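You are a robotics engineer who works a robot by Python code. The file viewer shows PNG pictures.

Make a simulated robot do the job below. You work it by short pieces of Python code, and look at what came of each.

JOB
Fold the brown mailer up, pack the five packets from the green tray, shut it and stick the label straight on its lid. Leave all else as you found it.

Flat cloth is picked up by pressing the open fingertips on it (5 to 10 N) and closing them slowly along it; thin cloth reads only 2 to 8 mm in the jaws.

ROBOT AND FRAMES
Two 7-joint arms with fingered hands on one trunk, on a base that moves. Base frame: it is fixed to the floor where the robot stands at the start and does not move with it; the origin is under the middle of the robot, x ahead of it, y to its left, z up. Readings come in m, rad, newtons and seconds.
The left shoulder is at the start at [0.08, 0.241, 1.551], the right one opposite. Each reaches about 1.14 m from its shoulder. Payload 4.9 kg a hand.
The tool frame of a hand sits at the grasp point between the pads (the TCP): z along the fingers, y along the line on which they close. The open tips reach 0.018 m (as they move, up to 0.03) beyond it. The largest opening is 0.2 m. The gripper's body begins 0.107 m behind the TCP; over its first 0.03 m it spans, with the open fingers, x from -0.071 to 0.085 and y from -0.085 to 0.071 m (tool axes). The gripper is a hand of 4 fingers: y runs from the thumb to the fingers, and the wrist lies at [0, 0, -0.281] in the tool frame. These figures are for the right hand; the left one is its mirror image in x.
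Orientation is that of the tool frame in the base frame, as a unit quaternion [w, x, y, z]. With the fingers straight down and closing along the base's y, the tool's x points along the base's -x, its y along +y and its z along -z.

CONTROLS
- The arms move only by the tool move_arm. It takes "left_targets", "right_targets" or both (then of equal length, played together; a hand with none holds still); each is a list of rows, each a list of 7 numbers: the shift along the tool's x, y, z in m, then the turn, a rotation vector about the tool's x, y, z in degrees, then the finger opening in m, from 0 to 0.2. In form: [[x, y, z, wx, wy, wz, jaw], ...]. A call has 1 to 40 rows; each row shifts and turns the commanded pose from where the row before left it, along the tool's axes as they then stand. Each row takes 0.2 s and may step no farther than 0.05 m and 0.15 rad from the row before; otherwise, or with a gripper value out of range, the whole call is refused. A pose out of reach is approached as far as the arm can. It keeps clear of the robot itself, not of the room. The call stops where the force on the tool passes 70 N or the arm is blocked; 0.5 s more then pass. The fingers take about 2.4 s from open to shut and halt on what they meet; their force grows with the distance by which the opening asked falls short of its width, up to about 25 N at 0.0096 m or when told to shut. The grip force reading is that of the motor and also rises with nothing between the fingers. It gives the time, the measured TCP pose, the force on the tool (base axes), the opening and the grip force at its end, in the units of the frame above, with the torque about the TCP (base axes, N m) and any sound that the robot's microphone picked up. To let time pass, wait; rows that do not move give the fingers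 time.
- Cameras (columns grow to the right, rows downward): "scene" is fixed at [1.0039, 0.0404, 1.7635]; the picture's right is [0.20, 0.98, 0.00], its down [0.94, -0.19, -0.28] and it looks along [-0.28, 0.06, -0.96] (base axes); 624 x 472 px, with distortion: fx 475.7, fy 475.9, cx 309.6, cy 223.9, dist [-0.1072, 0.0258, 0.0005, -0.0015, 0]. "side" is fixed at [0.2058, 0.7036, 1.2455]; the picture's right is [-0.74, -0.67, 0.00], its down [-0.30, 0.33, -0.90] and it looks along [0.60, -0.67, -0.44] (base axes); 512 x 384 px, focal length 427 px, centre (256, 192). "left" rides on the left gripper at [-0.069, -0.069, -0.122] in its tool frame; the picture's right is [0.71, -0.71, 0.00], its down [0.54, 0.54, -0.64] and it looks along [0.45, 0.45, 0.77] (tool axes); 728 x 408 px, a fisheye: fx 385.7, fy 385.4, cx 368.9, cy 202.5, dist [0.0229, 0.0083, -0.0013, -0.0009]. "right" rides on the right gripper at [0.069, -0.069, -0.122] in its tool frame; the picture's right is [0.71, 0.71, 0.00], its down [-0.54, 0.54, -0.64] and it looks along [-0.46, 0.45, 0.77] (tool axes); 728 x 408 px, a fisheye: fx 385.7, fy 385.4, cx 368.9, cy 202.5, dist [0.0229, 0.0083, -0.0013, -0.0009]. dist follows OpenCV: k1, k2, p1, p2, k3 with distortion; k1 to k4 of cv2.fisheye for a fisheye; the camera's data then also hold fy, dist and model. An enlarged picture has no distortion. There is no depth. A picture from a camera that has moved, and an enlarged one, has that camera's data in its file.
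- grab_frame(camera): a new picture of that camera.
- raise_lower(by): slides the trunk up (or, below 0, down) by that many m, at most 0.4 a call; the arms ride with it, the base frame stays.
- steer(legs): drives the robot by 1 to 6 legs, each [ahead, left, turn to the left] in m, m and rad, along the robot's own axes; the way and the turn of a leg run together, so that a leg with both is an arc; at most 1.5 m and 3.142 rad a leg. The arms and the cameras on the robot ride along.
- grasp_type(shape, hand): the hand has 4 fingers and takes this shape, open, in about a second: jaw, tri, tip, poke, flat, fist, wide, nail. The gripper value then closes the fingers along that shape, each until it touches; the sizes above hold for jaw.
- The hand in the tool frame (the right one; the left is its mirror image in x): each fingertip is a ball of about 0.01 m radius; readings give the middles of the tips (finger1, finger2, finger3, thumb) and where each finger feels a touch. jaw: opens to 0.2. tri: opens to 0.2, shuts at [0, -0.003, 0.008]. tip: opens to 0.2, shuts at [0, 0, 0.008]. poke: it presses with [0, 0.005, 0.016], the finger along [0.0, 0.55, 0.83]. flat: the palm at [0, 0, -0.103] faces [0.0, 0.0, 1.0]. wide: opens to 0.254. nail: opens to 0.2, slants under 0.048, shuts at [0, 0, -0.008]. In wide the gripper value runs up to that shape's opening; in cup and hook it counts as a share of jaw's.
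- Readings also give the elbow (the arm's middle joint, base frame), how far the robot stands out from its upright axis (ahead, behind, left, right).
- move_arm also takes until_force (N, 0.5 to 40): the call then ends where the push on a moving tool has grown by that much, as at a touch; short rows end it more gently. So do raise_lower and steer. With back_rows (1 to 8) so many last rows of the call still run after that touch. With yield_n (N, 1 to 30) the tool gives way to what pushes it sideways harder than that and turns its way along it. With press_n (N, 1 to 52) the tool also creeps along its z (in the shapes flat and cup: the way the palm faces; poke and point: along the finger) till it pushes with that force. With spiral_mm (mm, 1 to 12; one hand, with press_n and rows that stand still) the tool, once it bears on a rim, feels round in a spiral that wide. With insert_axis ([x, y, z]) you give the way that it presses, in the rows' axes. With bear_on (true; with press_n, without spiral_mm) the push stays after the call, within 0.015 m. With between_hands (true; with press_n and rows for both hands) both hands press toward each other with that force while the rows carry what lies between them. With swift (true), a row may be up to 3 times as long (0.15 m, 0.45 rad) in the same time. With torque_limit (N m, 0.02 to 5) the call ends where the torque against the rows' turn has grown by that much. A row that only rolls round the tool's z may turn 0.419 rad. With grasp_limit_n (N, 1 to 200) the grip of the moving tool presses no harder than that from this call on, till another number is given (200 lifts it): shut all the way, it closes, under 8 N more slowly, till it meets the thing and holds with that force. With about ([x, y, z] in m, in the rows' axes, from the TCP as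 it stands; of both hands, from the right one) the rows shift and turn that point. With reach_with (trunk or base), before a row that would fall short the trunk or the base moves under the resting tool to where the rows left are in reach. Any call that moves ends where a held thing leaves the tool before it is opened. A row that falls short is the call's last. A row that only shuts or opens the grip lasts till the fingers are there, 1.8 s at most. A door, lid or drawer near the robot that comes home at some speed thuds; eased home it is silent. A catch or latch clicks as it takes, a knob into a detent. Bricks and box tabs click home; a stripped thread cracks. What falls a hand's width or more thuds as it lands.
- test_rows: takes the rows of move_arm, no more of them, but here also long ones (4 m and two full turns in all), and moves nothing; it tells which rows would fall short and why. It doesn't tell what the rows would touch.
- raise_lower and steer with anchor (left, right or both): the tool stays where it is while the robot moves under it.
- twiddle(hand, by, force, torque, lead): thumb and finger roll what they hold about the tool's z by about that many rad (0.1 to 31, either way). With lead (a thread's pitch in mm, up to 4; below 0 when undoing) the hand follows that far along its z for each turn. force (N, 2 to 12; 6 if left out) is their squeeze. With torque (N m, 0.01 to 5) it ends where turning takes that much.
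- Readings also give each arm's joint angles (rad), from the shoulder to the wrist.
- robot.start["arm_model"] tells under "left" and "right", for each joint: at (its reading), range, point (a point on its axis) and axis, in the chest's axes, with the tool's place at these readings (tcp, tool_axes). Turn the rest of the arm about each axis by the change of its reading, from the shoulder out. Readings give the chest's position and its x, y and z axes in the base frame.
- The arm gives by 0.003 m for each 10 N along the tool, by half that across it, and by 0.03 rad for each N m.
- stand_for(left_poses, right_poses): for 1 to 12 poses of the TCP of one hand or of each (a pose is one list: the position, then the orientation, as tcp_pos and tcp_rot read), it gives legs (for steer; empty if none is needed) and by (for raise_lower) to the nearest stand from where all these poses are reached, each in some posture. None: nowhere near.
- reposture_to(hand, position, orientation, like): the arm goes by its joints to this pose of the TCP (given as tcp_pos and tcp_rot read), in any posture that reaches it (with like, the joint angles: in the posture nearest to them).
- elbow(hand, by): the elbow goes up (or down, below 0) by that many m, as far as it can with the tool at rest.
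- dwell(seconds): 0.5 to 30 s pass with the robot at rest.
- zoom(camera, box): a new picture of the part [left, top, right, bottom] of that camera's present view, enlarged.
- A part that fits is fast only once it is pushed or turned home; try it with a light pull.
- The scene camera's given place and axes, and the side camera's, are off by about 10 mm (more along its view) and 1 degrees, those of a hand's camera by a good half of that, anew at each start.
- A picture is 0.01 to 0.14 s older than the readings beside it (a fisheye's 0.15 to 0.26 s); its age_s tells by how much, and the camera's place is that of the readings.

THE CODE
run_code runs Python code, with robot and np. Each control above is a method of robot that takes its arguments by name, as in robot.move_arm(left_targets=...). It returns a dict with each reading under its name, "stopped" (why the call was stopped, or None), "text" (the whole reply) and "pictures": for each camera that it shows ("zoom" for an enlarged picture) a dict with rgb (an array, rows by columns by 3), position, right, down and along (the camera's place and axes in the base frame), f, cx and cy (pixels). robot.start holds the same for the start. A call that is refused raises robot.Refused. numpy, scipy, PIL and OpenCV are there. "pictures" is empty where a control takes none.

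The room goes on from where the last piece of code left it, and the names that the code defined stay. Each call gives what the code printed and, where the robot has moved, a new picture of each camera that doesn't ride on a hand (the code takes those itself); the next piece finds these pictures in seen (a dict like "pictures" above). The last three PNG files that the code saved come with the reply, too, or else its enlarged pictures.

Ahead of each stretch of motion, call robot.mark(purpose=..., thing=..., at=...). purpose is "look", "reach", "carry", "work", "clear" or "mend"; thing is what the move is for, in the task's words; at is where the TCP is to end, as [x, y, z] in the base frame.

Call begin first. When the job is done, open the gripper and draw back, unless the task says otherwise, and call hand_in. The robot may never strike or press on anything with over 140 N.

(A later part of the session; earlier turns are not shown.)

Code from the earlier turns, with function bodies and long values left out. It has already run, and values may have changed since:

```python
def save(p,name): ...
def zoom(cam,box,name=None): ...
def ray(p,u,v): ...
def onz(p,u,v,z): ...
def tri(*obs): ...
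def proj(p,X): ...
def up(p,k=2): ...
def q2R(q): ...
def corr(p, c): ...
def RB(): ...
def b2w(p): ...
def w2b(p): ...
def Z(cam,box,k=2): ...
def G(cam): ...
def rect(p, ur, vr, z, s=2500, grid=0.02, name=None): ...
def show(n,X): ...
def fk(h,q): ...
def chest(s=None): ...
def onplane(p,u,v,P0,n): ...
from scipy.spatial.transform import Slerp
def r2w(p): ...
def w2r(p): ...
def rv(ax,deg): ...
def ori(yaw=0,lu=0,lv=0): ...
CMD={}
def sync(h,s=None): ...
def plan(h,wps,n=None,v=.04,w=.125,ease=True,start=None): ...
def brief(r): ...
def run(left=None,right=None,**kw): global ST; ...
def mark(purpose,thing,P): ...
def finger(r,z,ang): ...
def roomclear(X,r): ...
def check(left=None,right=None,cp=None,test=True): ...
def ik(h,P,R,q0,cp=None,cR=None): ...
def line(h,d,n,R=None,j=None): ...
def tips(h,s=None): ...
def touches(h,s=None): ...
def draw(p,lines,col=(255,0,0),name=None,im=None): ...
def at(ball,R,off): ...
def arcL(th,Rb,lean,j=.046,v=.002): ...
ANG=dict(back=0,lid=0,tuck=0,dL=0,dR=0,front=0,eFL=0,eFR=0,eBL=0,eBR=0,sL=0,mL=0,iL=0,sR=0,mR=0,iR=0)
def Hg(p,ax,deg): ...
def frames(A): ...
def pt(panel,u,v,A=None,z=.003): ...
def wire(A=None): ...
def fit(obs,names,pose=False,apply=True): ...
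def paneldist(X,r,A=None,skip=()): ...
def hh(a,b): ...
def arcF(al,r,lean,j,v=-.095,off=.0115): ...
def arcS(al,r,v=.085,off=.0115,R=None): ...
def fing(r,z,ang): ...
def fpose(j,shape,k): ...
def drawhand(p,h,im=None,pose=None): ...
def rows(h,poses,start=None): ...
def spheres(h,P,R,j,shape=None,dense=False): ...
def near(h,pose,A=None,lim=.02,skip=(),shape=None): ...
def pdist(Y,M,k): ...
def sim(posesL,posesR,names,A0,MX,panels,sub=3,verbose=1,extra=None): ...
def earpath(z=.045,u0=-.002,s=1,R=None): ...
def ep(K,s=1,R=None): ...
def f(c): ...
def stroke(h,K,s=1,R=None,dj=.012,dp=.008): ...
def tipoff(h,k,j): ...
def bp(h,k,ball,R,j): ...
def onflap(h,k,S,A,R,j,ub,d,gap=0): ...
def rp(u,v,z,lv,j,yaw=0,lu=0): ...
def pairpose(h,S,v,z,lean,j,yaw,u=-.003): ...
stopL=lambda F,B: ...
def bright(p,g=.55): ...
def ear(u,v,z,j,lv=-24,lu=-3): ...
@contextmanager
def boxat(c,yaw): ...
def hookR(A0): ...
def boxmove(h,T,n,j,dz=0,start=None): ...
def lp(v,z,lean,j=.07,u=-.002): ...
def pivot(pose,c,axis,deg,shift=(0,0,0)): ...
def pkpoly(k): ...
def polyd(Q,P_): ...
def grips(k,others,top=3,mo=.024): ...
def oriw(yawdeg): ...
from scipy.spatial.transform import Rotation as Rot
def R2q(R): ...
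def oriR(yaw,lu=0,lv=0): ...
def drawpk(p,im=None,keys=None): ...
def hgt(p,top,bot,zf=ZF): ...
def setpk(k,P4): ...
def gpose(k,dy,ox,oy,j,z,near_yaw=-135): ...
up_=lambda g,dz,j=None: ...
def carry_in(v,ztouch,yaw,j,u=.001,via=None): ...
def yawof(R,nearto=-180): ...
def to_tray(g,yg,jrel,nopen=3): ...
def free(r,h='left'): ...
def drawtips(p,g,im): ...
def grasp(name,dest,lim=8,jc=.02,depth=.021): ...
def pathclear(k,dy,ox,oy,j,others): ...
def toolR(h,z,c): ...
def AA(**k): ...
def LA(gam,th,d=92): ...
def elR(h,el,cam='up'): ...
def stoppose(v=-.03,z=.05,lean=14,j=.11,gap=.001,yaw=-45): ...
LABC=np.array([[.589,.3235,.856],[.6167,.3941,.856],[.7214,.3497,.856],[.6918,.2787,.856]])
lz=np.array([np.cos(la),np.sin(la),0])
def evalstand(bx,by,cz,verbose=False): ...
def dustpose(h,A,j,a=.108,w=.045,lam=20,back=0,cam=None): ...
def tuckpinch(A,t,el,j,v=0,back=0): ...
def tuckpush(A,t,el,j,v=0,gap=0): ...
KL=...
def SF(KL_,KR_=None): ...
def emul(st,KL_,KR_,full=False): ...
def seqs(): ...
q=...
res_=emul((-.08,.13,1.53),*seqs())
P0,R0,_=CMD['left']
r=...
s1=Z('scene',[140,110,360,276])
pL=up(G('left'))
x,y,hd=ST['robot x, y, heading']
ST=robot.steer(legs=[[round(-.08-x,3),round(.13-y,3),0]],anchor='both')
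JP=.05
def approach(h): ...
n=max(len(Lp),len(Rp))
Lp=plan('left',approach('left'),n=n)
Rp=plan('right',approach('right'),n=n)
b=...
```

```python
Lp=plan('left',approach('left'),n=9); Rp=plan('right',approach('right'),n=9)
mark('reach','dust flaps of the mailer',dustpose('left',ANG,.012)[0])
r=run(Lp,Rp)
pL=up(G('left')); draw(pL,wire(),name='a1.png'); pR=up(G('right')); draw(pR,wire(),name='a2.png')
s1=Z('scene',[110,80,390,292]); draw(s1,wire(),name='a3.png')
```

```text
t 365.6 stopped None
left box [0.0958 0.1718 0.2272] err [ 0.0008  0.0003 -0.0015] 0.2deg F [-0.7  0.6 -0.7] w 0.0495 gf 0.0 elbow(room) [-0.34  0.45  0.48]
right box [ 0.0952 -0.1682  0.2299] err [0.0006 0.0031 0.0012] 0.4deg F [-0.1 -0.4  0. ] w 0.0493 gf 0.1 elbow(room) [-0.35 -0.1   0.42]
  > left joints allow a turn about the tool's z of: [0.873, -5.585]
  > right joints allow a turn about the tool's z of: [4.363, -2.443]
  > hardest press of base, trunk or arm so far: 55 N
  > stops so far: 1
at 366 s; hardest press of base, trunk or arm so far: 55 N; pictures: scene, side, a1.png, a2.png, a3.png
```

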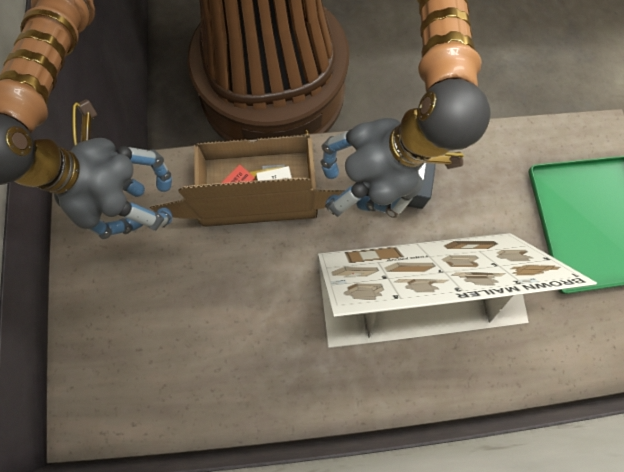

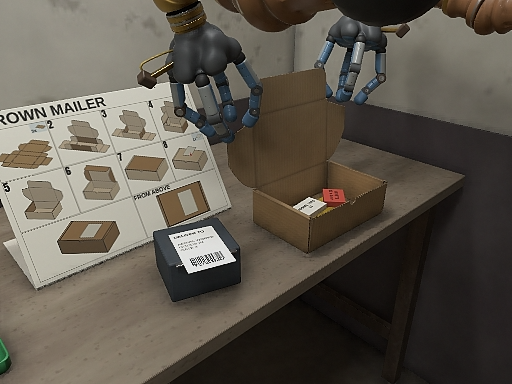

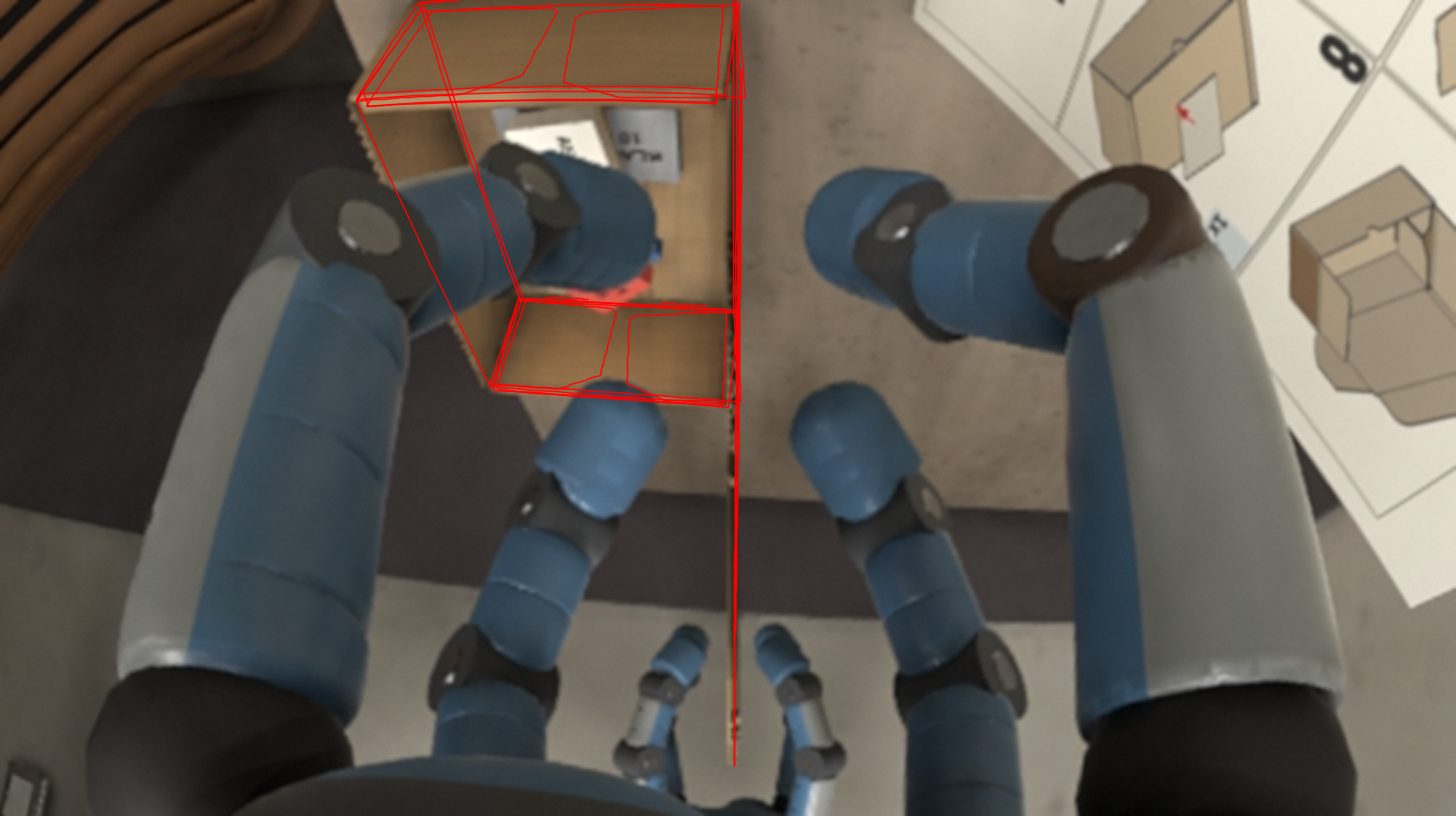

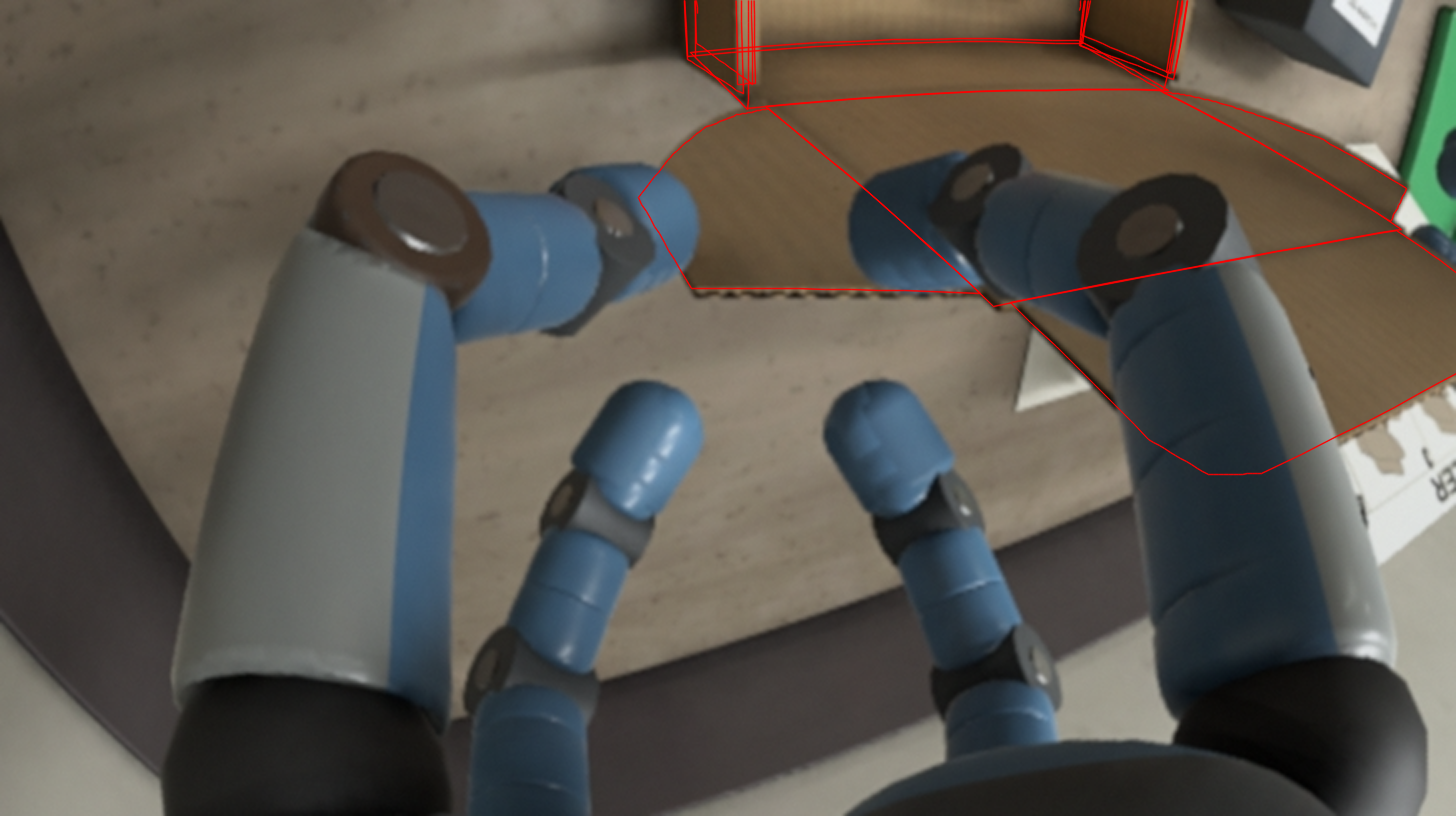

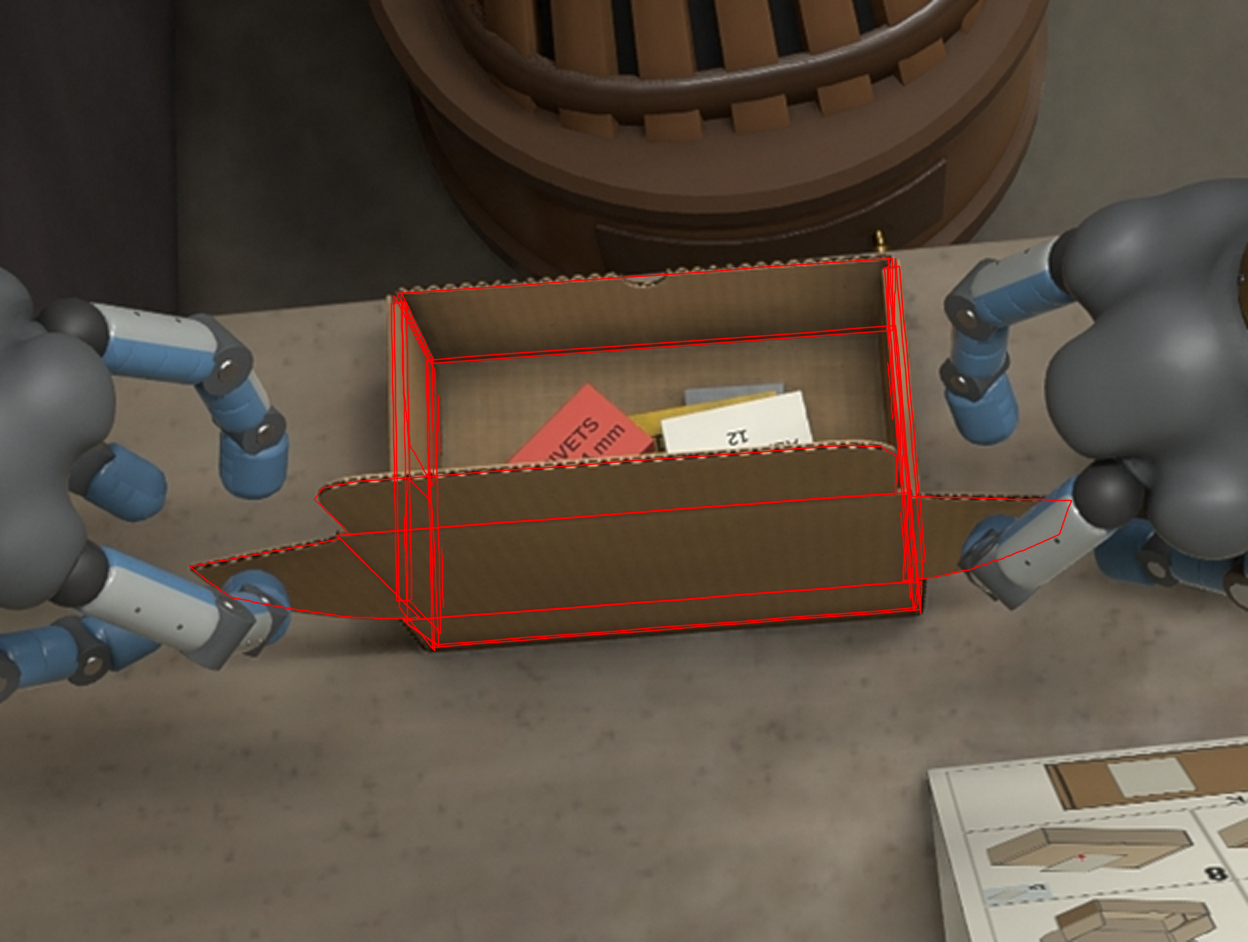

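```python
sync('left'); sync('right')
Lp=plan('left',[dustpose('left',ANG,.036)],n=4); Rp=plan('right',[dustpose('right',ANG,.036)],n=4)
r=run(Lp,Rp)
mark('work','dust flaps of the mailer',CMD['left'][0])
r=run(line('left',[0,0,0],1,j=0),line('right',[0,0,0],1,j=0),grasp_limit_n=12)
print(r['left_fingertips'],r['right_fingertips'])
pL=up(G('left')); draw(pL,wire(),name='a1.png'); pR=up(G('right')); draw(pR,wire(),name='a2.png')
```

```text
t 366.8 stopped None
left box [0.0902 0.1567 0.1939] err [-0.0026 -0.0007  0.0027] 0.2deg F [ 0.5 -0.3  0.7] w 0.0362 gf 0.0 elbow(room) [-0.34  0.44  0.49]
right box [ 0.0929 -0.158   0.1905] err [ 0.0003 -0.0003 -0.0007] 0.4deg F [-0.1  0.1  0.1] w 0.0359 gf 0.1 elbow(room) [-0.35 -0.09  0.42]
  > left joints allow a turn about the tool's z of: [0.873, -5.585]
  > right joints allow a turn about the tool's z of: [4.363, -2.443]
  > hardest press of base, trunk or arm so far: 55 N
  > stops so far: 1
t 368.7 stopped None
left box [0.0907 0.158  0.1925] err [-0.0019  0.0005  0.0013] 0.2deg F [ 0.7 -1.1  0.1] w 0.0055 gf 11.8 elbow(room) [-0.34  0.44  0.48]
right box [ 0.0926 -0.158   0.1907] err [-0.     -0.0003 -0.0005] 0.4deg F [-0.1  1.5  0.1] w 0.0056 gf 11.6 elbow(room) [-0.36 -0.09  0.41]
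  > left_mean force: [0.0, -0.4, -0.12]
  > left_touch: [[-0.0079, -0.0021, 0.0076], [0.0021, 0.0061, 0.0076], [0.0068, 0.0015, 0.0076], [-0.0024, -0.0069, 0.0077]]
  > right_mean force: [0.17, 0.46, -0.03]
  > right_touch: [[0.0054, 0.0019, 0.0077], [0.0014, 0.0059, 0.0083], [-0.007, -0.0023, 0.0069], [-0.0024, -0.0049, 0.0085]]
  > left joints allow a turn about the tool's z of: [0.873, -5.585]
  > right joints allow a turn about the tool's z of: [4.363, -2.443]
  > hardest press of base, trunk or arm so far: 55 N
  > stops so far: 1
[[-0.0129, 0.0008, 0.0083], [-0.0006, 0.0108, 0.008], [0.0128, -0.0005, 0.0087], [-0.0005, -0.0116, 0.0081]] [[0.0121, -0.0008, 0.0076], [-0.0014, 0.0115, 0.0075], [-0.0128, 0.001, 0.0072], [0.0002, -0.0113, 0.0081]]
at 369 s; hardest press of base, trunk or arm so far: 55 N; pictures: scene, side, a1.png, a2.png
```

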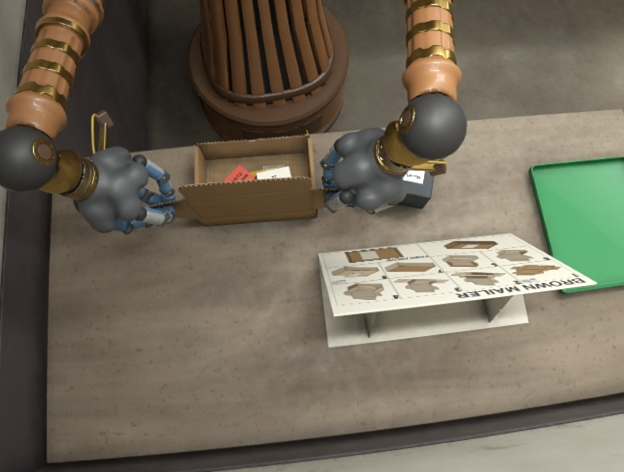

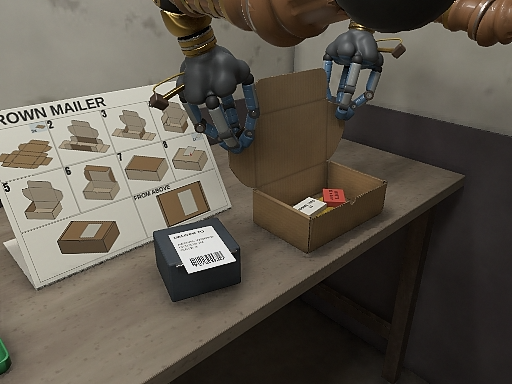

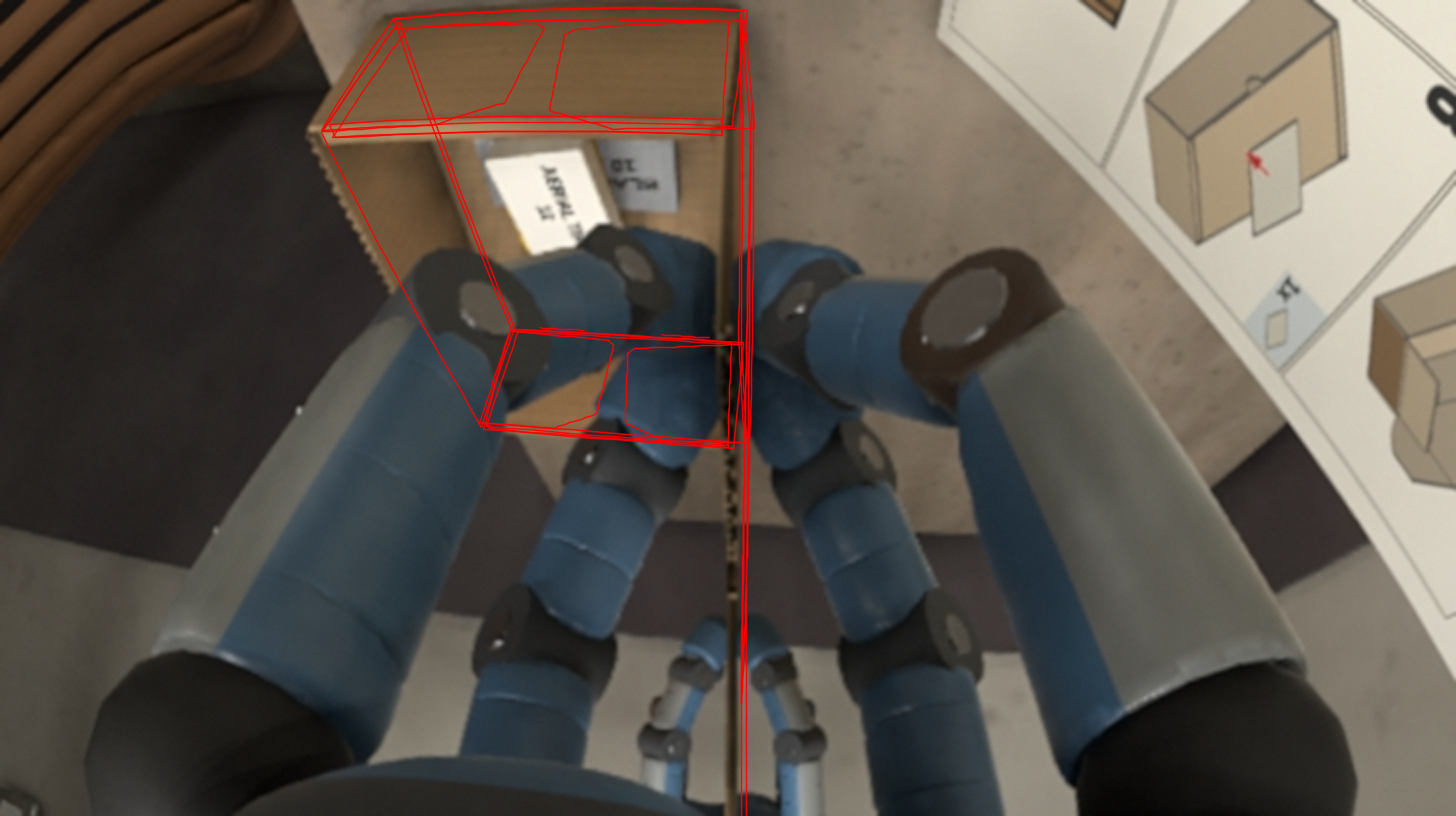

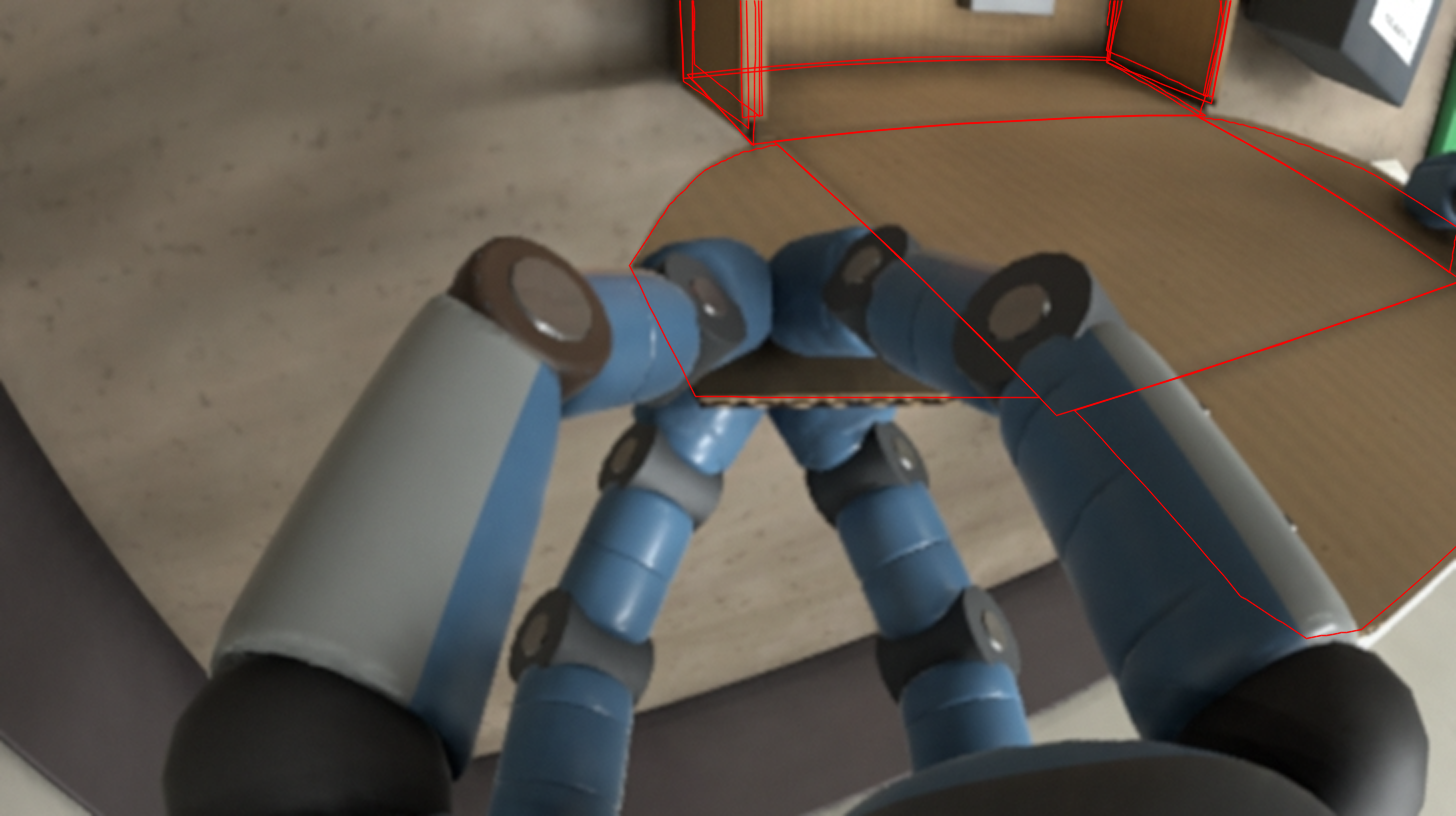

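```python
def ez(n): t=np.arange(1,n+1)/n; return t-.25*np.sin(2*np.pi*t)/(2*np.pi)
As=[AA(dL=100*t,dR=100*t) for t in ez(15)]
Lp=[dustpose('left',A,0) for A in As]; Rp=[dustpose('right',A,0) for A in As]
check(Lp,Rp,test=True)
mark('work','dust flaps of the mailer',Lp[-1][0])
r=run(Lp,Rp)
if not r['stopped']: ANG.update(dL=100,dR=100)
pL=up(G('left')); draw(pL,wire(),name='a1.png'); pR=up(G('right')); draw(pR,wire(),name='a2.png')
s1=Z('scene',[110,80,390,292]); draw(s1,wire(),name='a3.png')
```

```text
rows 15 {'hands': (0.009, 14)}
  q end {'left': array([-0.42,  0.51,  0.01,  1.37, -0.14, -1.62, -0.35]), 'right': array([-0.08,  0.34,  0.  ,  1.63, -0.12, -1.71,  1.13])}
  test: every row is in reach
left fingertips at the last pose, as now bent (base frame): [[0.685, 0.102, 0.965], [0.7, 0.104, 0.969], [0.699, 0.122, 0.97], [0.684, 0.121, 0.965]]
right fingertips at the last pose, as now bent (base frame): [[0.679, -0.083, 0.968], [0.673, -0.101, 0.968], [0.658, -0.097, 0.964], [0.663, -0.08, 0.963]]
t 372.2 stopped None
left box [0.0424 0.102  0.1949] err [-0.0032  0.0007  0.0007] 0.5deg F [0.9 1.8 0.4] w 0.0063 gf 12.3 elbow(room) [-0.45  0.38  0.38]
right box [ 0.0447 -0.1015  0.1937] err [-0.001   0.0004 -0.0005] 0.2deg F [-1.2 -0.4  0.2] w 0.0053 gf 11.7 elbow(room) [-0.47 -0.02  0.34]
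  > left_touch: [[-0.0064, -0.0017, 0.0079], [0.0018, 0.006, 0.0077], [0.0065, 0.0009, 0.0079], [-0.0019, -0.0071, 0.0081]]
  > right_touch: [[0.0076, 0.0018, 0.0084], [0.0017, 0.0056, 0.0074], [-0.0081, -0.0032, 0.0069], [-0.0011, -0.006, 0.0077]]
  > left joints allow a turn about the tool's z of: [3.665, -3.491]
  > right joints allow a turn about the tool's z of: [2.094, -4.363]
  > hardest press of base, trunk or arm so far: 55 N
  > stops so far: 1
at 372 s; hardest press of base, trunk or arm so far: 55 N; pictures: scene, side, a1.png, a2.png, a3.png
```

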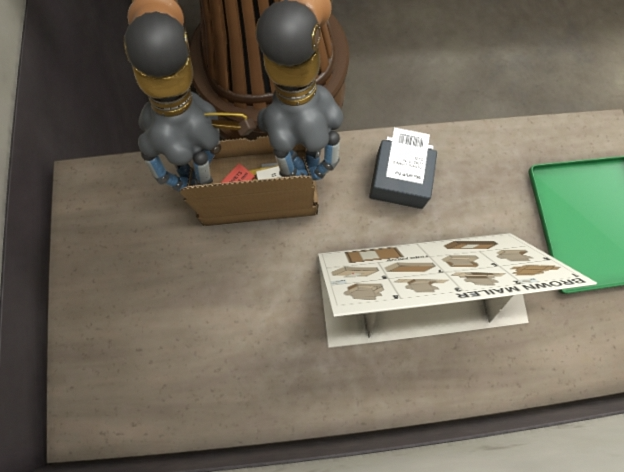

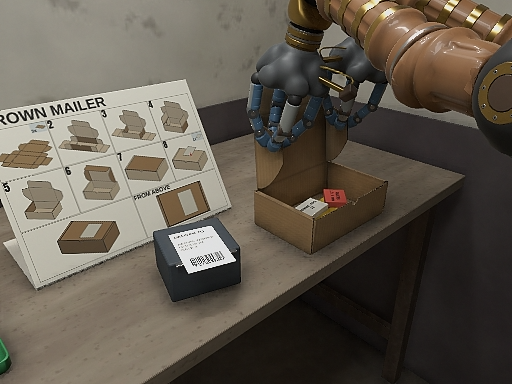

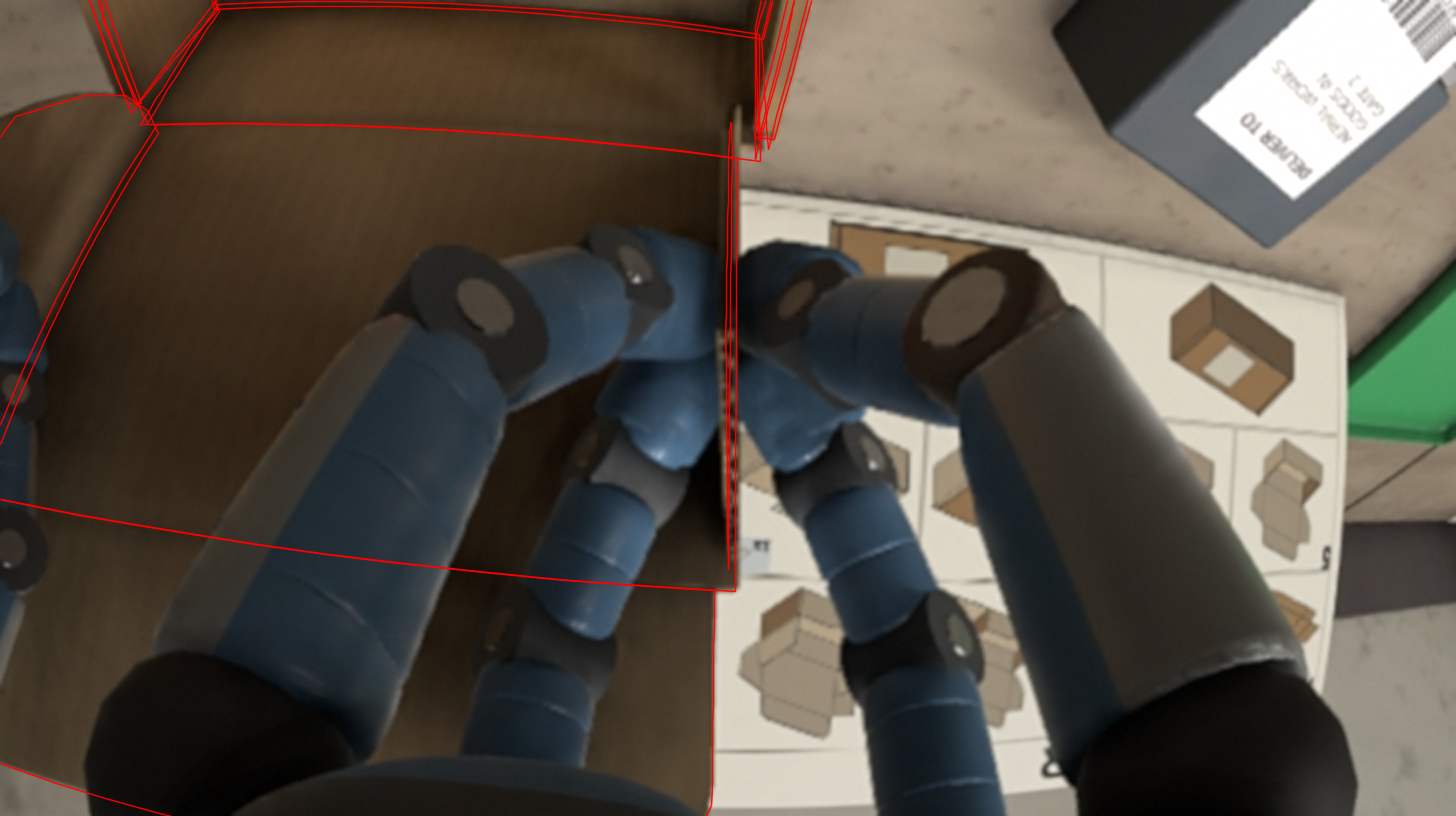

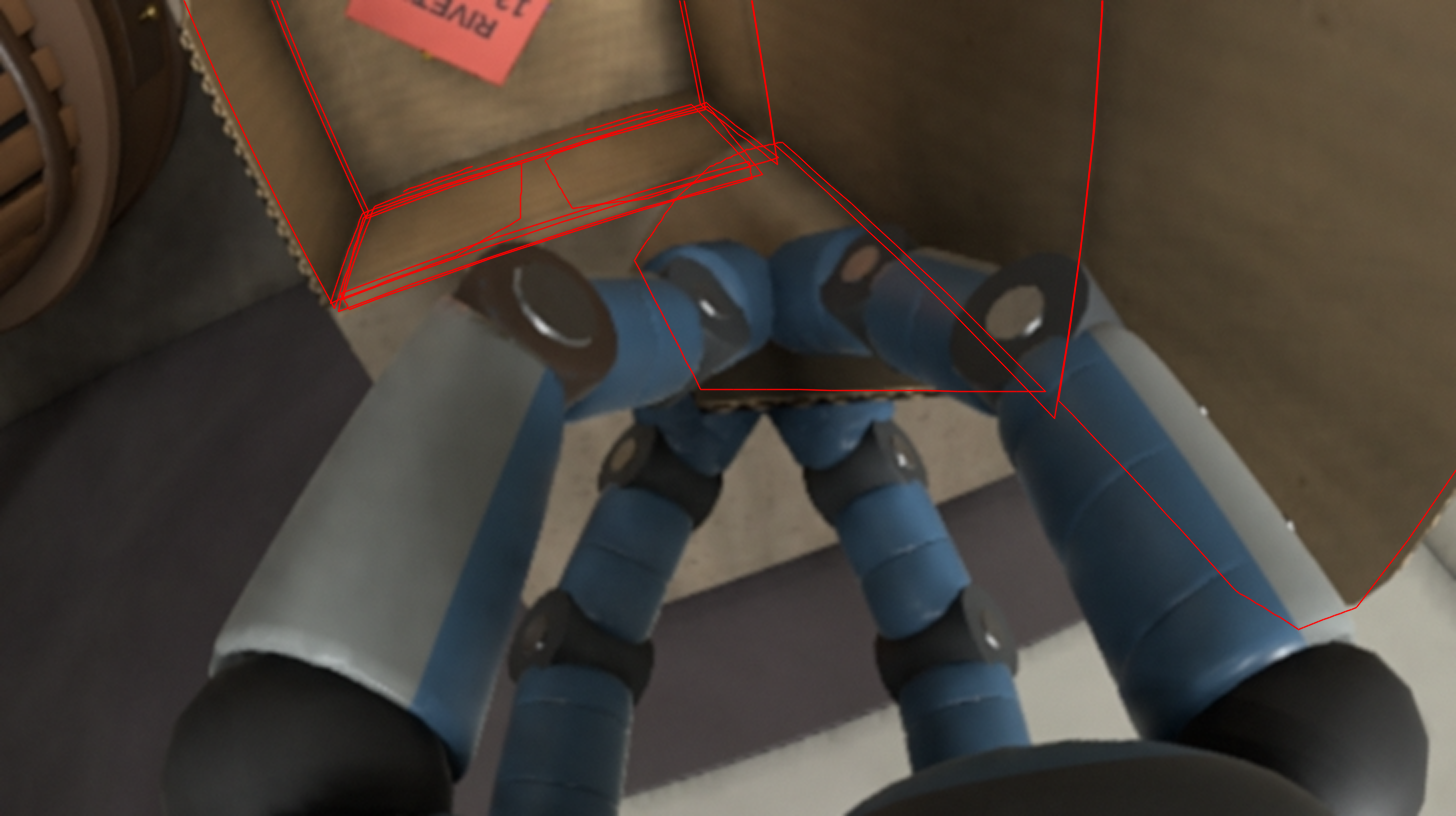

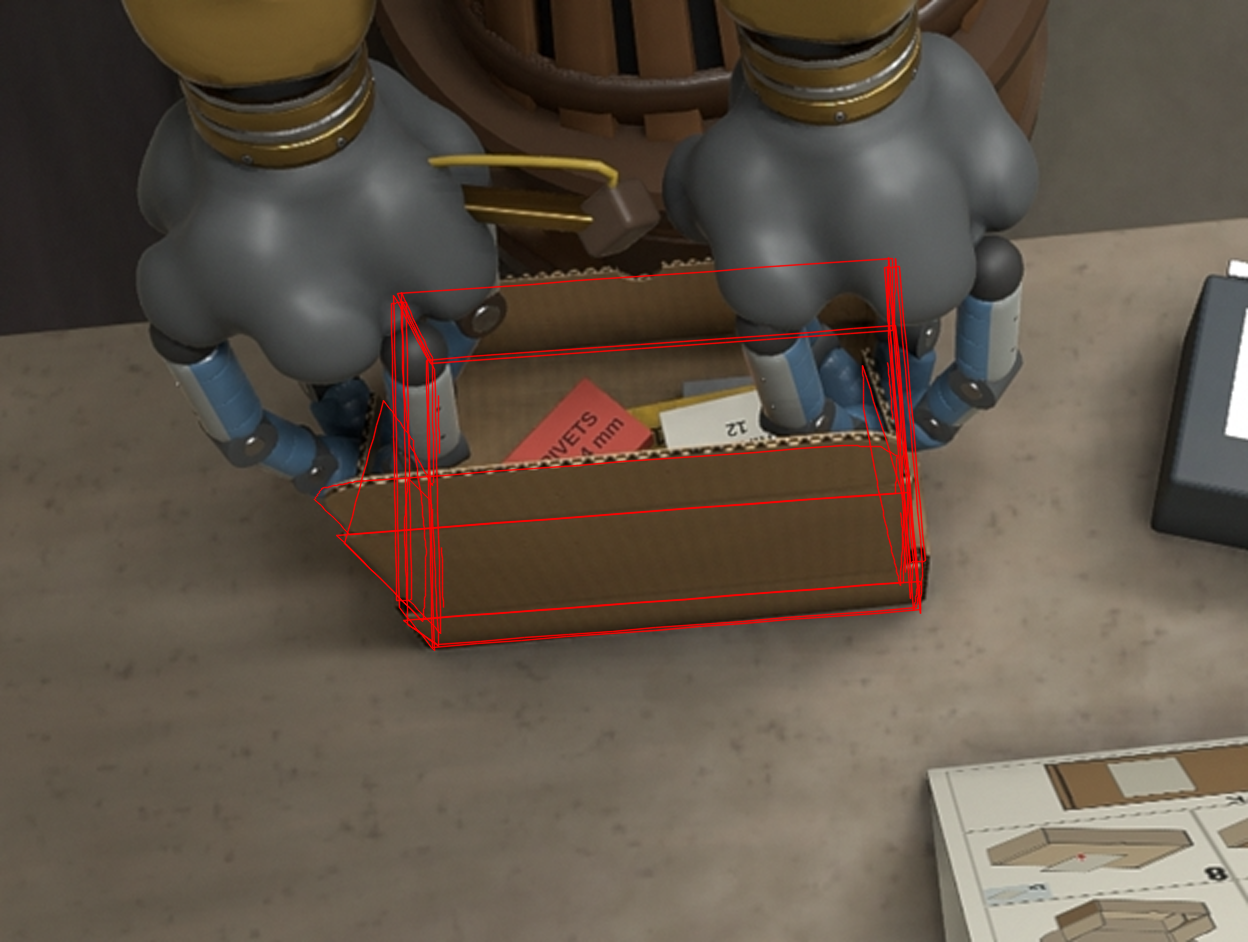

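```python
l0=ANG['lid']
As=[AA(lid=l0+(36-l0)*t) for t in ez(7)]
Lp=[dustpose('left',A,0) for A in As]; Rp=[dustpose('right',A,0) for A in As]
check(Lp,Rp,test=False)
mark('work','lid of the mailer',dustpose('left',LA(42,0,93),0)[0])
r=run(Lp,Rp)
if not r['stopped']: ANG.update(lid=36)
pL=up(G('left')); draw(pL,wire(),name='a1.png'); pR=up(G('right')); draw(pR,wire(),name='a2.png')
s2=Z('side',[220,100,420,260]); save(s2,'a3.png')
```

```text
rows 7 {'hands': (0.009, 0)}
  q end {'left': array([-0.51,  0.06, -0.03,  1.69, -0.43, -1.  , -0.1 ]), 'right': array([-0.16, -0.12, -0.01,  1.88, -0.35, -0.97,  1.35])}
t 374.0 stopped None
left box [-0.0163  0.1014  0.1568] err [-0.0044  0.0002  0.0025] 0.2deg F [-1.3  0.5  4.1] w 0.0063 gf 11.9 elbow(room) [-0.64  0.4   0.3 ]
right box [-0.0137 -0.1021  0.1538] err [-0.0019 -0.0001 -0.0005] 0.3deg F [-3.1 -1.2  3. ] w 0.0048 gf 12.1 elbow(room) [-0.66 -0.07  0.3 ]
  > left_touch: [[-0.0067, -0.0017, 0.0071], [0.0023, 0.0056, 0.0077], [0.0065, 0.002, 0.0075], [-0.003, -0.0072, 0.0083]]
  > right_touch: [[0.006, 0.0019, 0.008], [0.0023, 0.0059, 0.0076], [-0.0084, -0.0028, 0.0068], [-0.0027, -0.0058, 0.0073]]
  > left joints allow a turn about the tool's z of: [2.967, -2.967]
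  > right joints allow a turn about the tool's z of: [1.571, -4.363]
  > hardest press of base, trunk or arm so far: 55 N
  > stops so far: 1
at 374 s; hardest press of base, trunk or arm so far: 55 N; pictures: scene, side, a1.png, a2.png, a3.png
```

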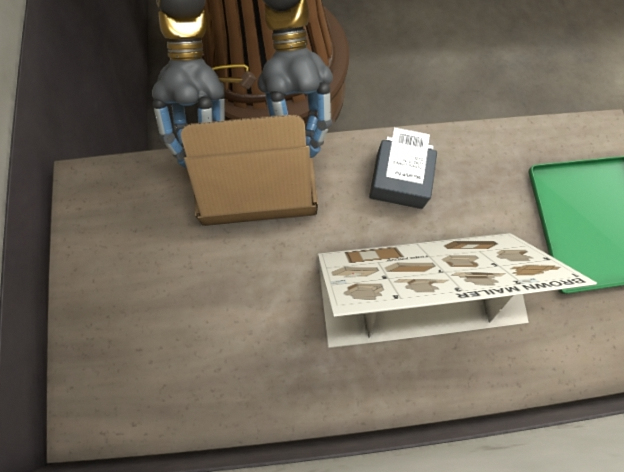

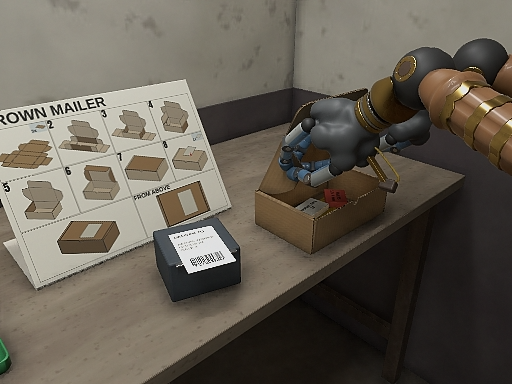

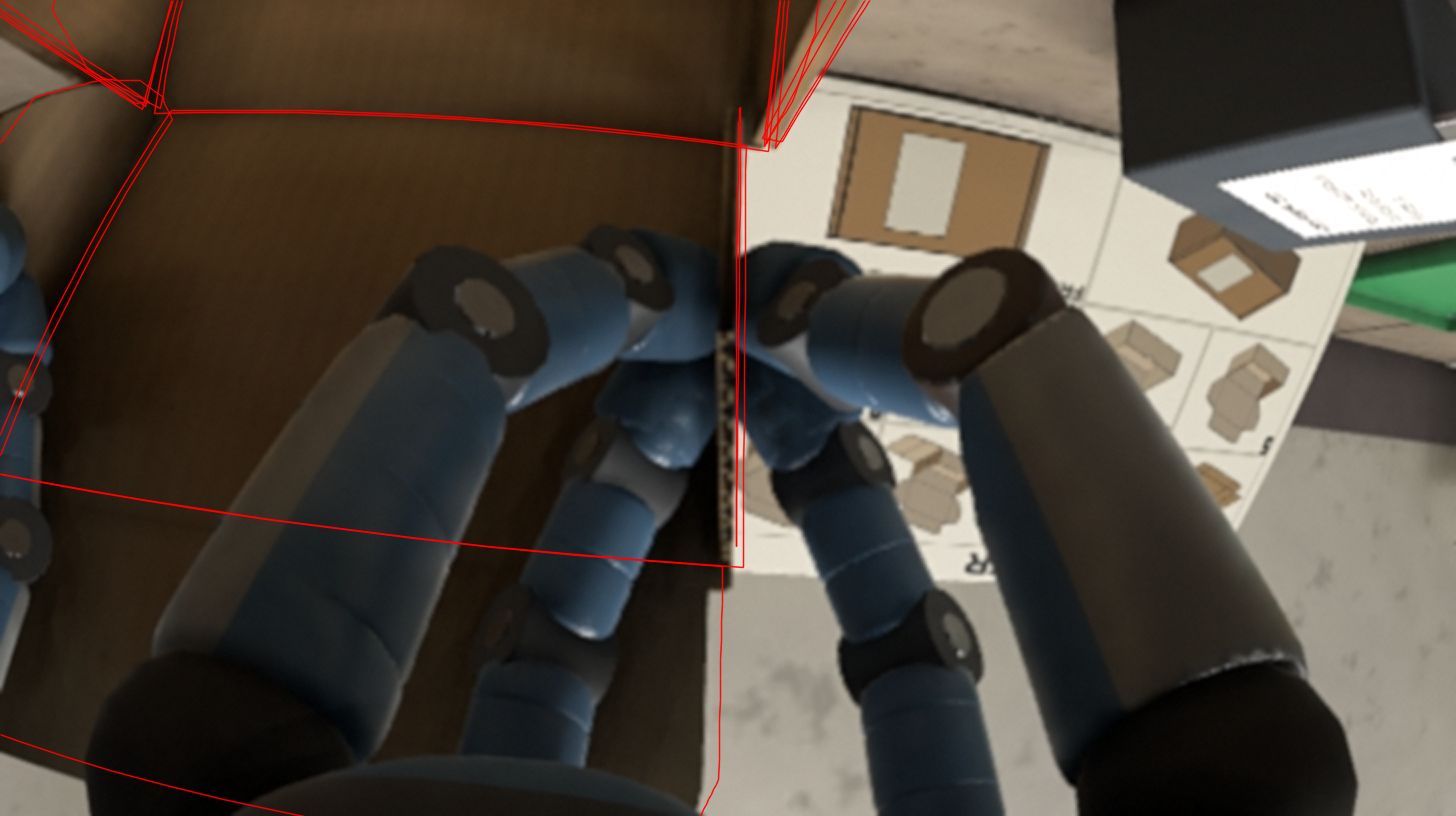

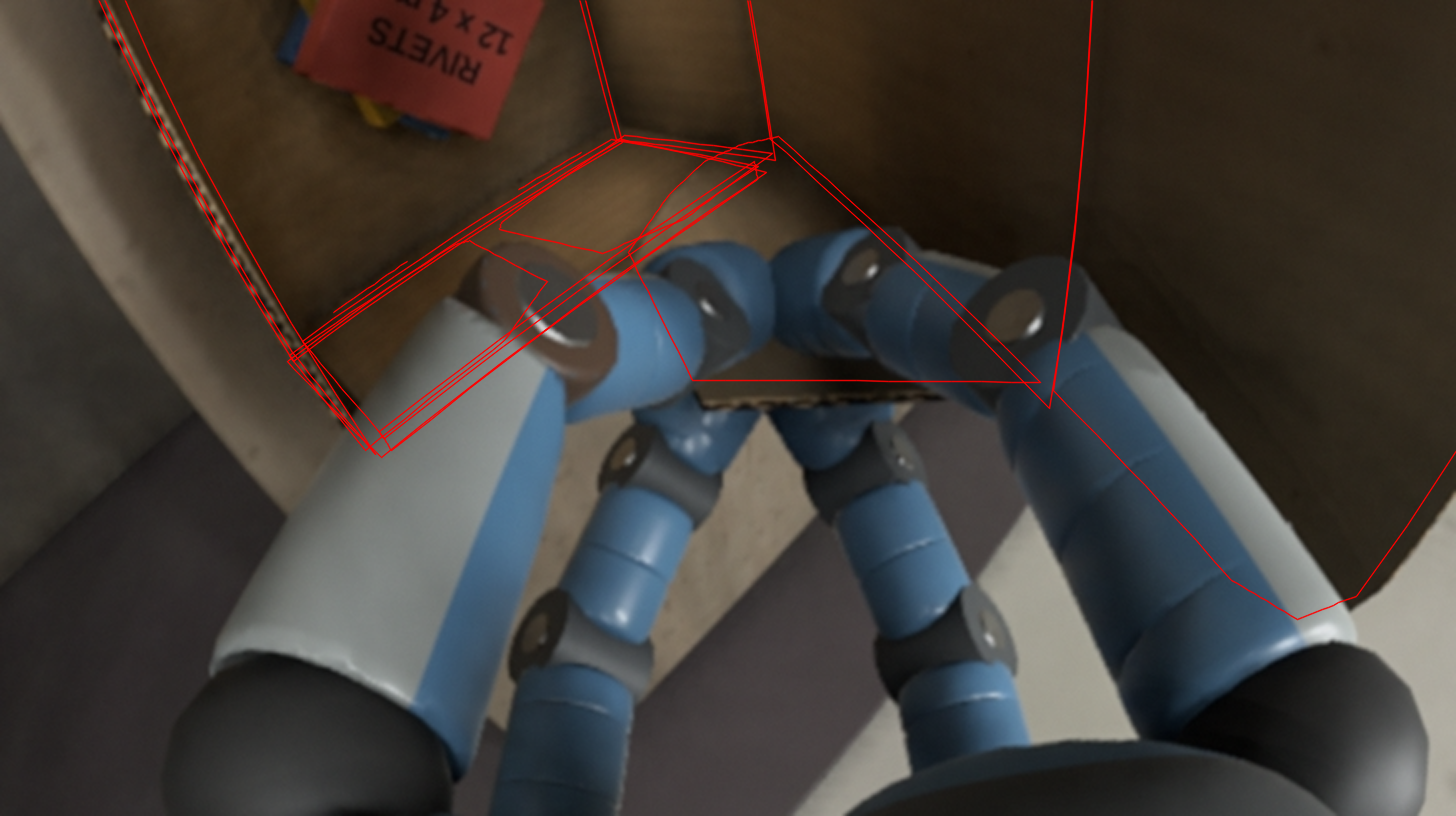

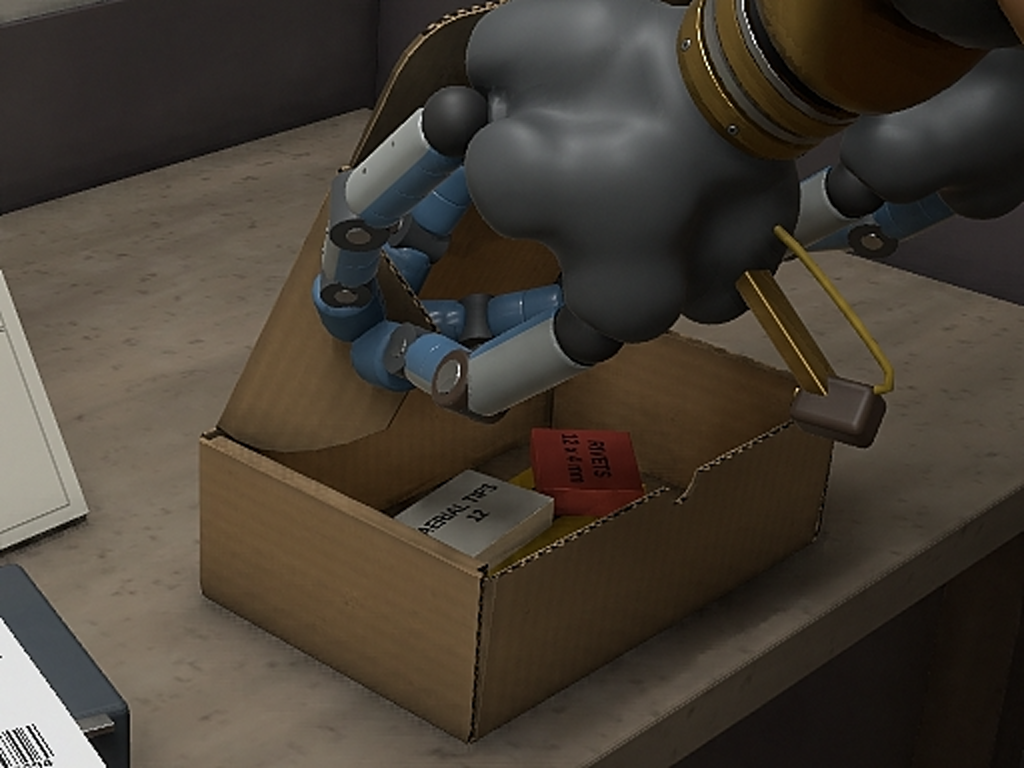

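```python
b0=ANG['back']; w0=b0+ANG['lid']
As=[AA(back=b0+(85.5-b0)*t,lid=w0+(139-w0)*t-(b0+(85.5-b0)*t),dL=100-6*t*t,dR=100-6*t*t) for t in ez(6)]
Lp=[dustpose('left',A,0) for A in As]; Rp=[dustpose('right',A,0) for A in As]
print(near('left',(Lp[-1][0],Lp[-1][1],.006),As[-1],lim=.012,skip=('dL',)))
check(Lp,Rp,test=False)
r=run(Lp,Rp)
if not r['stopped']: ANG.update(As[-1])
pL=up(G('left')); draw(pL,wire(),name='a1.png'); pR=up(G('right')); draw(pR,wire(),name='a2.png')
s2=Z('side',[220,100,420,260]); save(s2,'a3.png')
```

```text
{'front': (0.011, 'f1pip'), 'tuck': (0.011, 'f2pip')}
rows 6 {'hands': (0.01, 0)}
  q end {'left': array([-0.53, -0.08, -0.04,  1.55, -1.  , -0.52,  0.38]), 'right': array([-0.14, -0.27, -0.04,  1.72, -0.9 , -0.41,  1.81])}
t 375.7 stopped None
left box [-0.0397  0.1056  0.1186] err [-0.0032 -0.0007  0.0025] 0.5deg F [-0.6  2.1  2.2] w 0.0056 gf 11.3 elbow(room) [-0.71  0.41  0.3 ]
right box [-0.0376 -0.1069  0.1153] err [-0.0011 -0.0001 -0.0008] 0.4deg F [-0.  -1.3  1. ] w 0.0049 gf 12.2 elbow(room) [-0.73 -0.08  0.31]
  > left_touch: [[-0.0071, -0.0016, 0.0068], [0.0019, 0.0053, 0.0075], [0.0057, 0.0023, 0.0082], [-0.0025, -0.0075, 0.0079]]
  > right_touch: [[0.0062, 0.0028, 0.0079], [0.002, 0.0059, 0.0083], [-0.0071, -0.0023, 0.0072], [-0.0019, -0.0055, 0.008]]
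  > left joints allow a turn about the tool's z of: [3.316, -2.618]
  > right joints allow a turn about the tool's z of: [1.396, -5.585]
  > hardest press of base, trunk or arm so far: 55 N
  > stops so far: 1
at 376 s; hardest press of base, trunk or arm so far: 55 N; pictures: scene, side, a1.png, a2.png, a3.png
```

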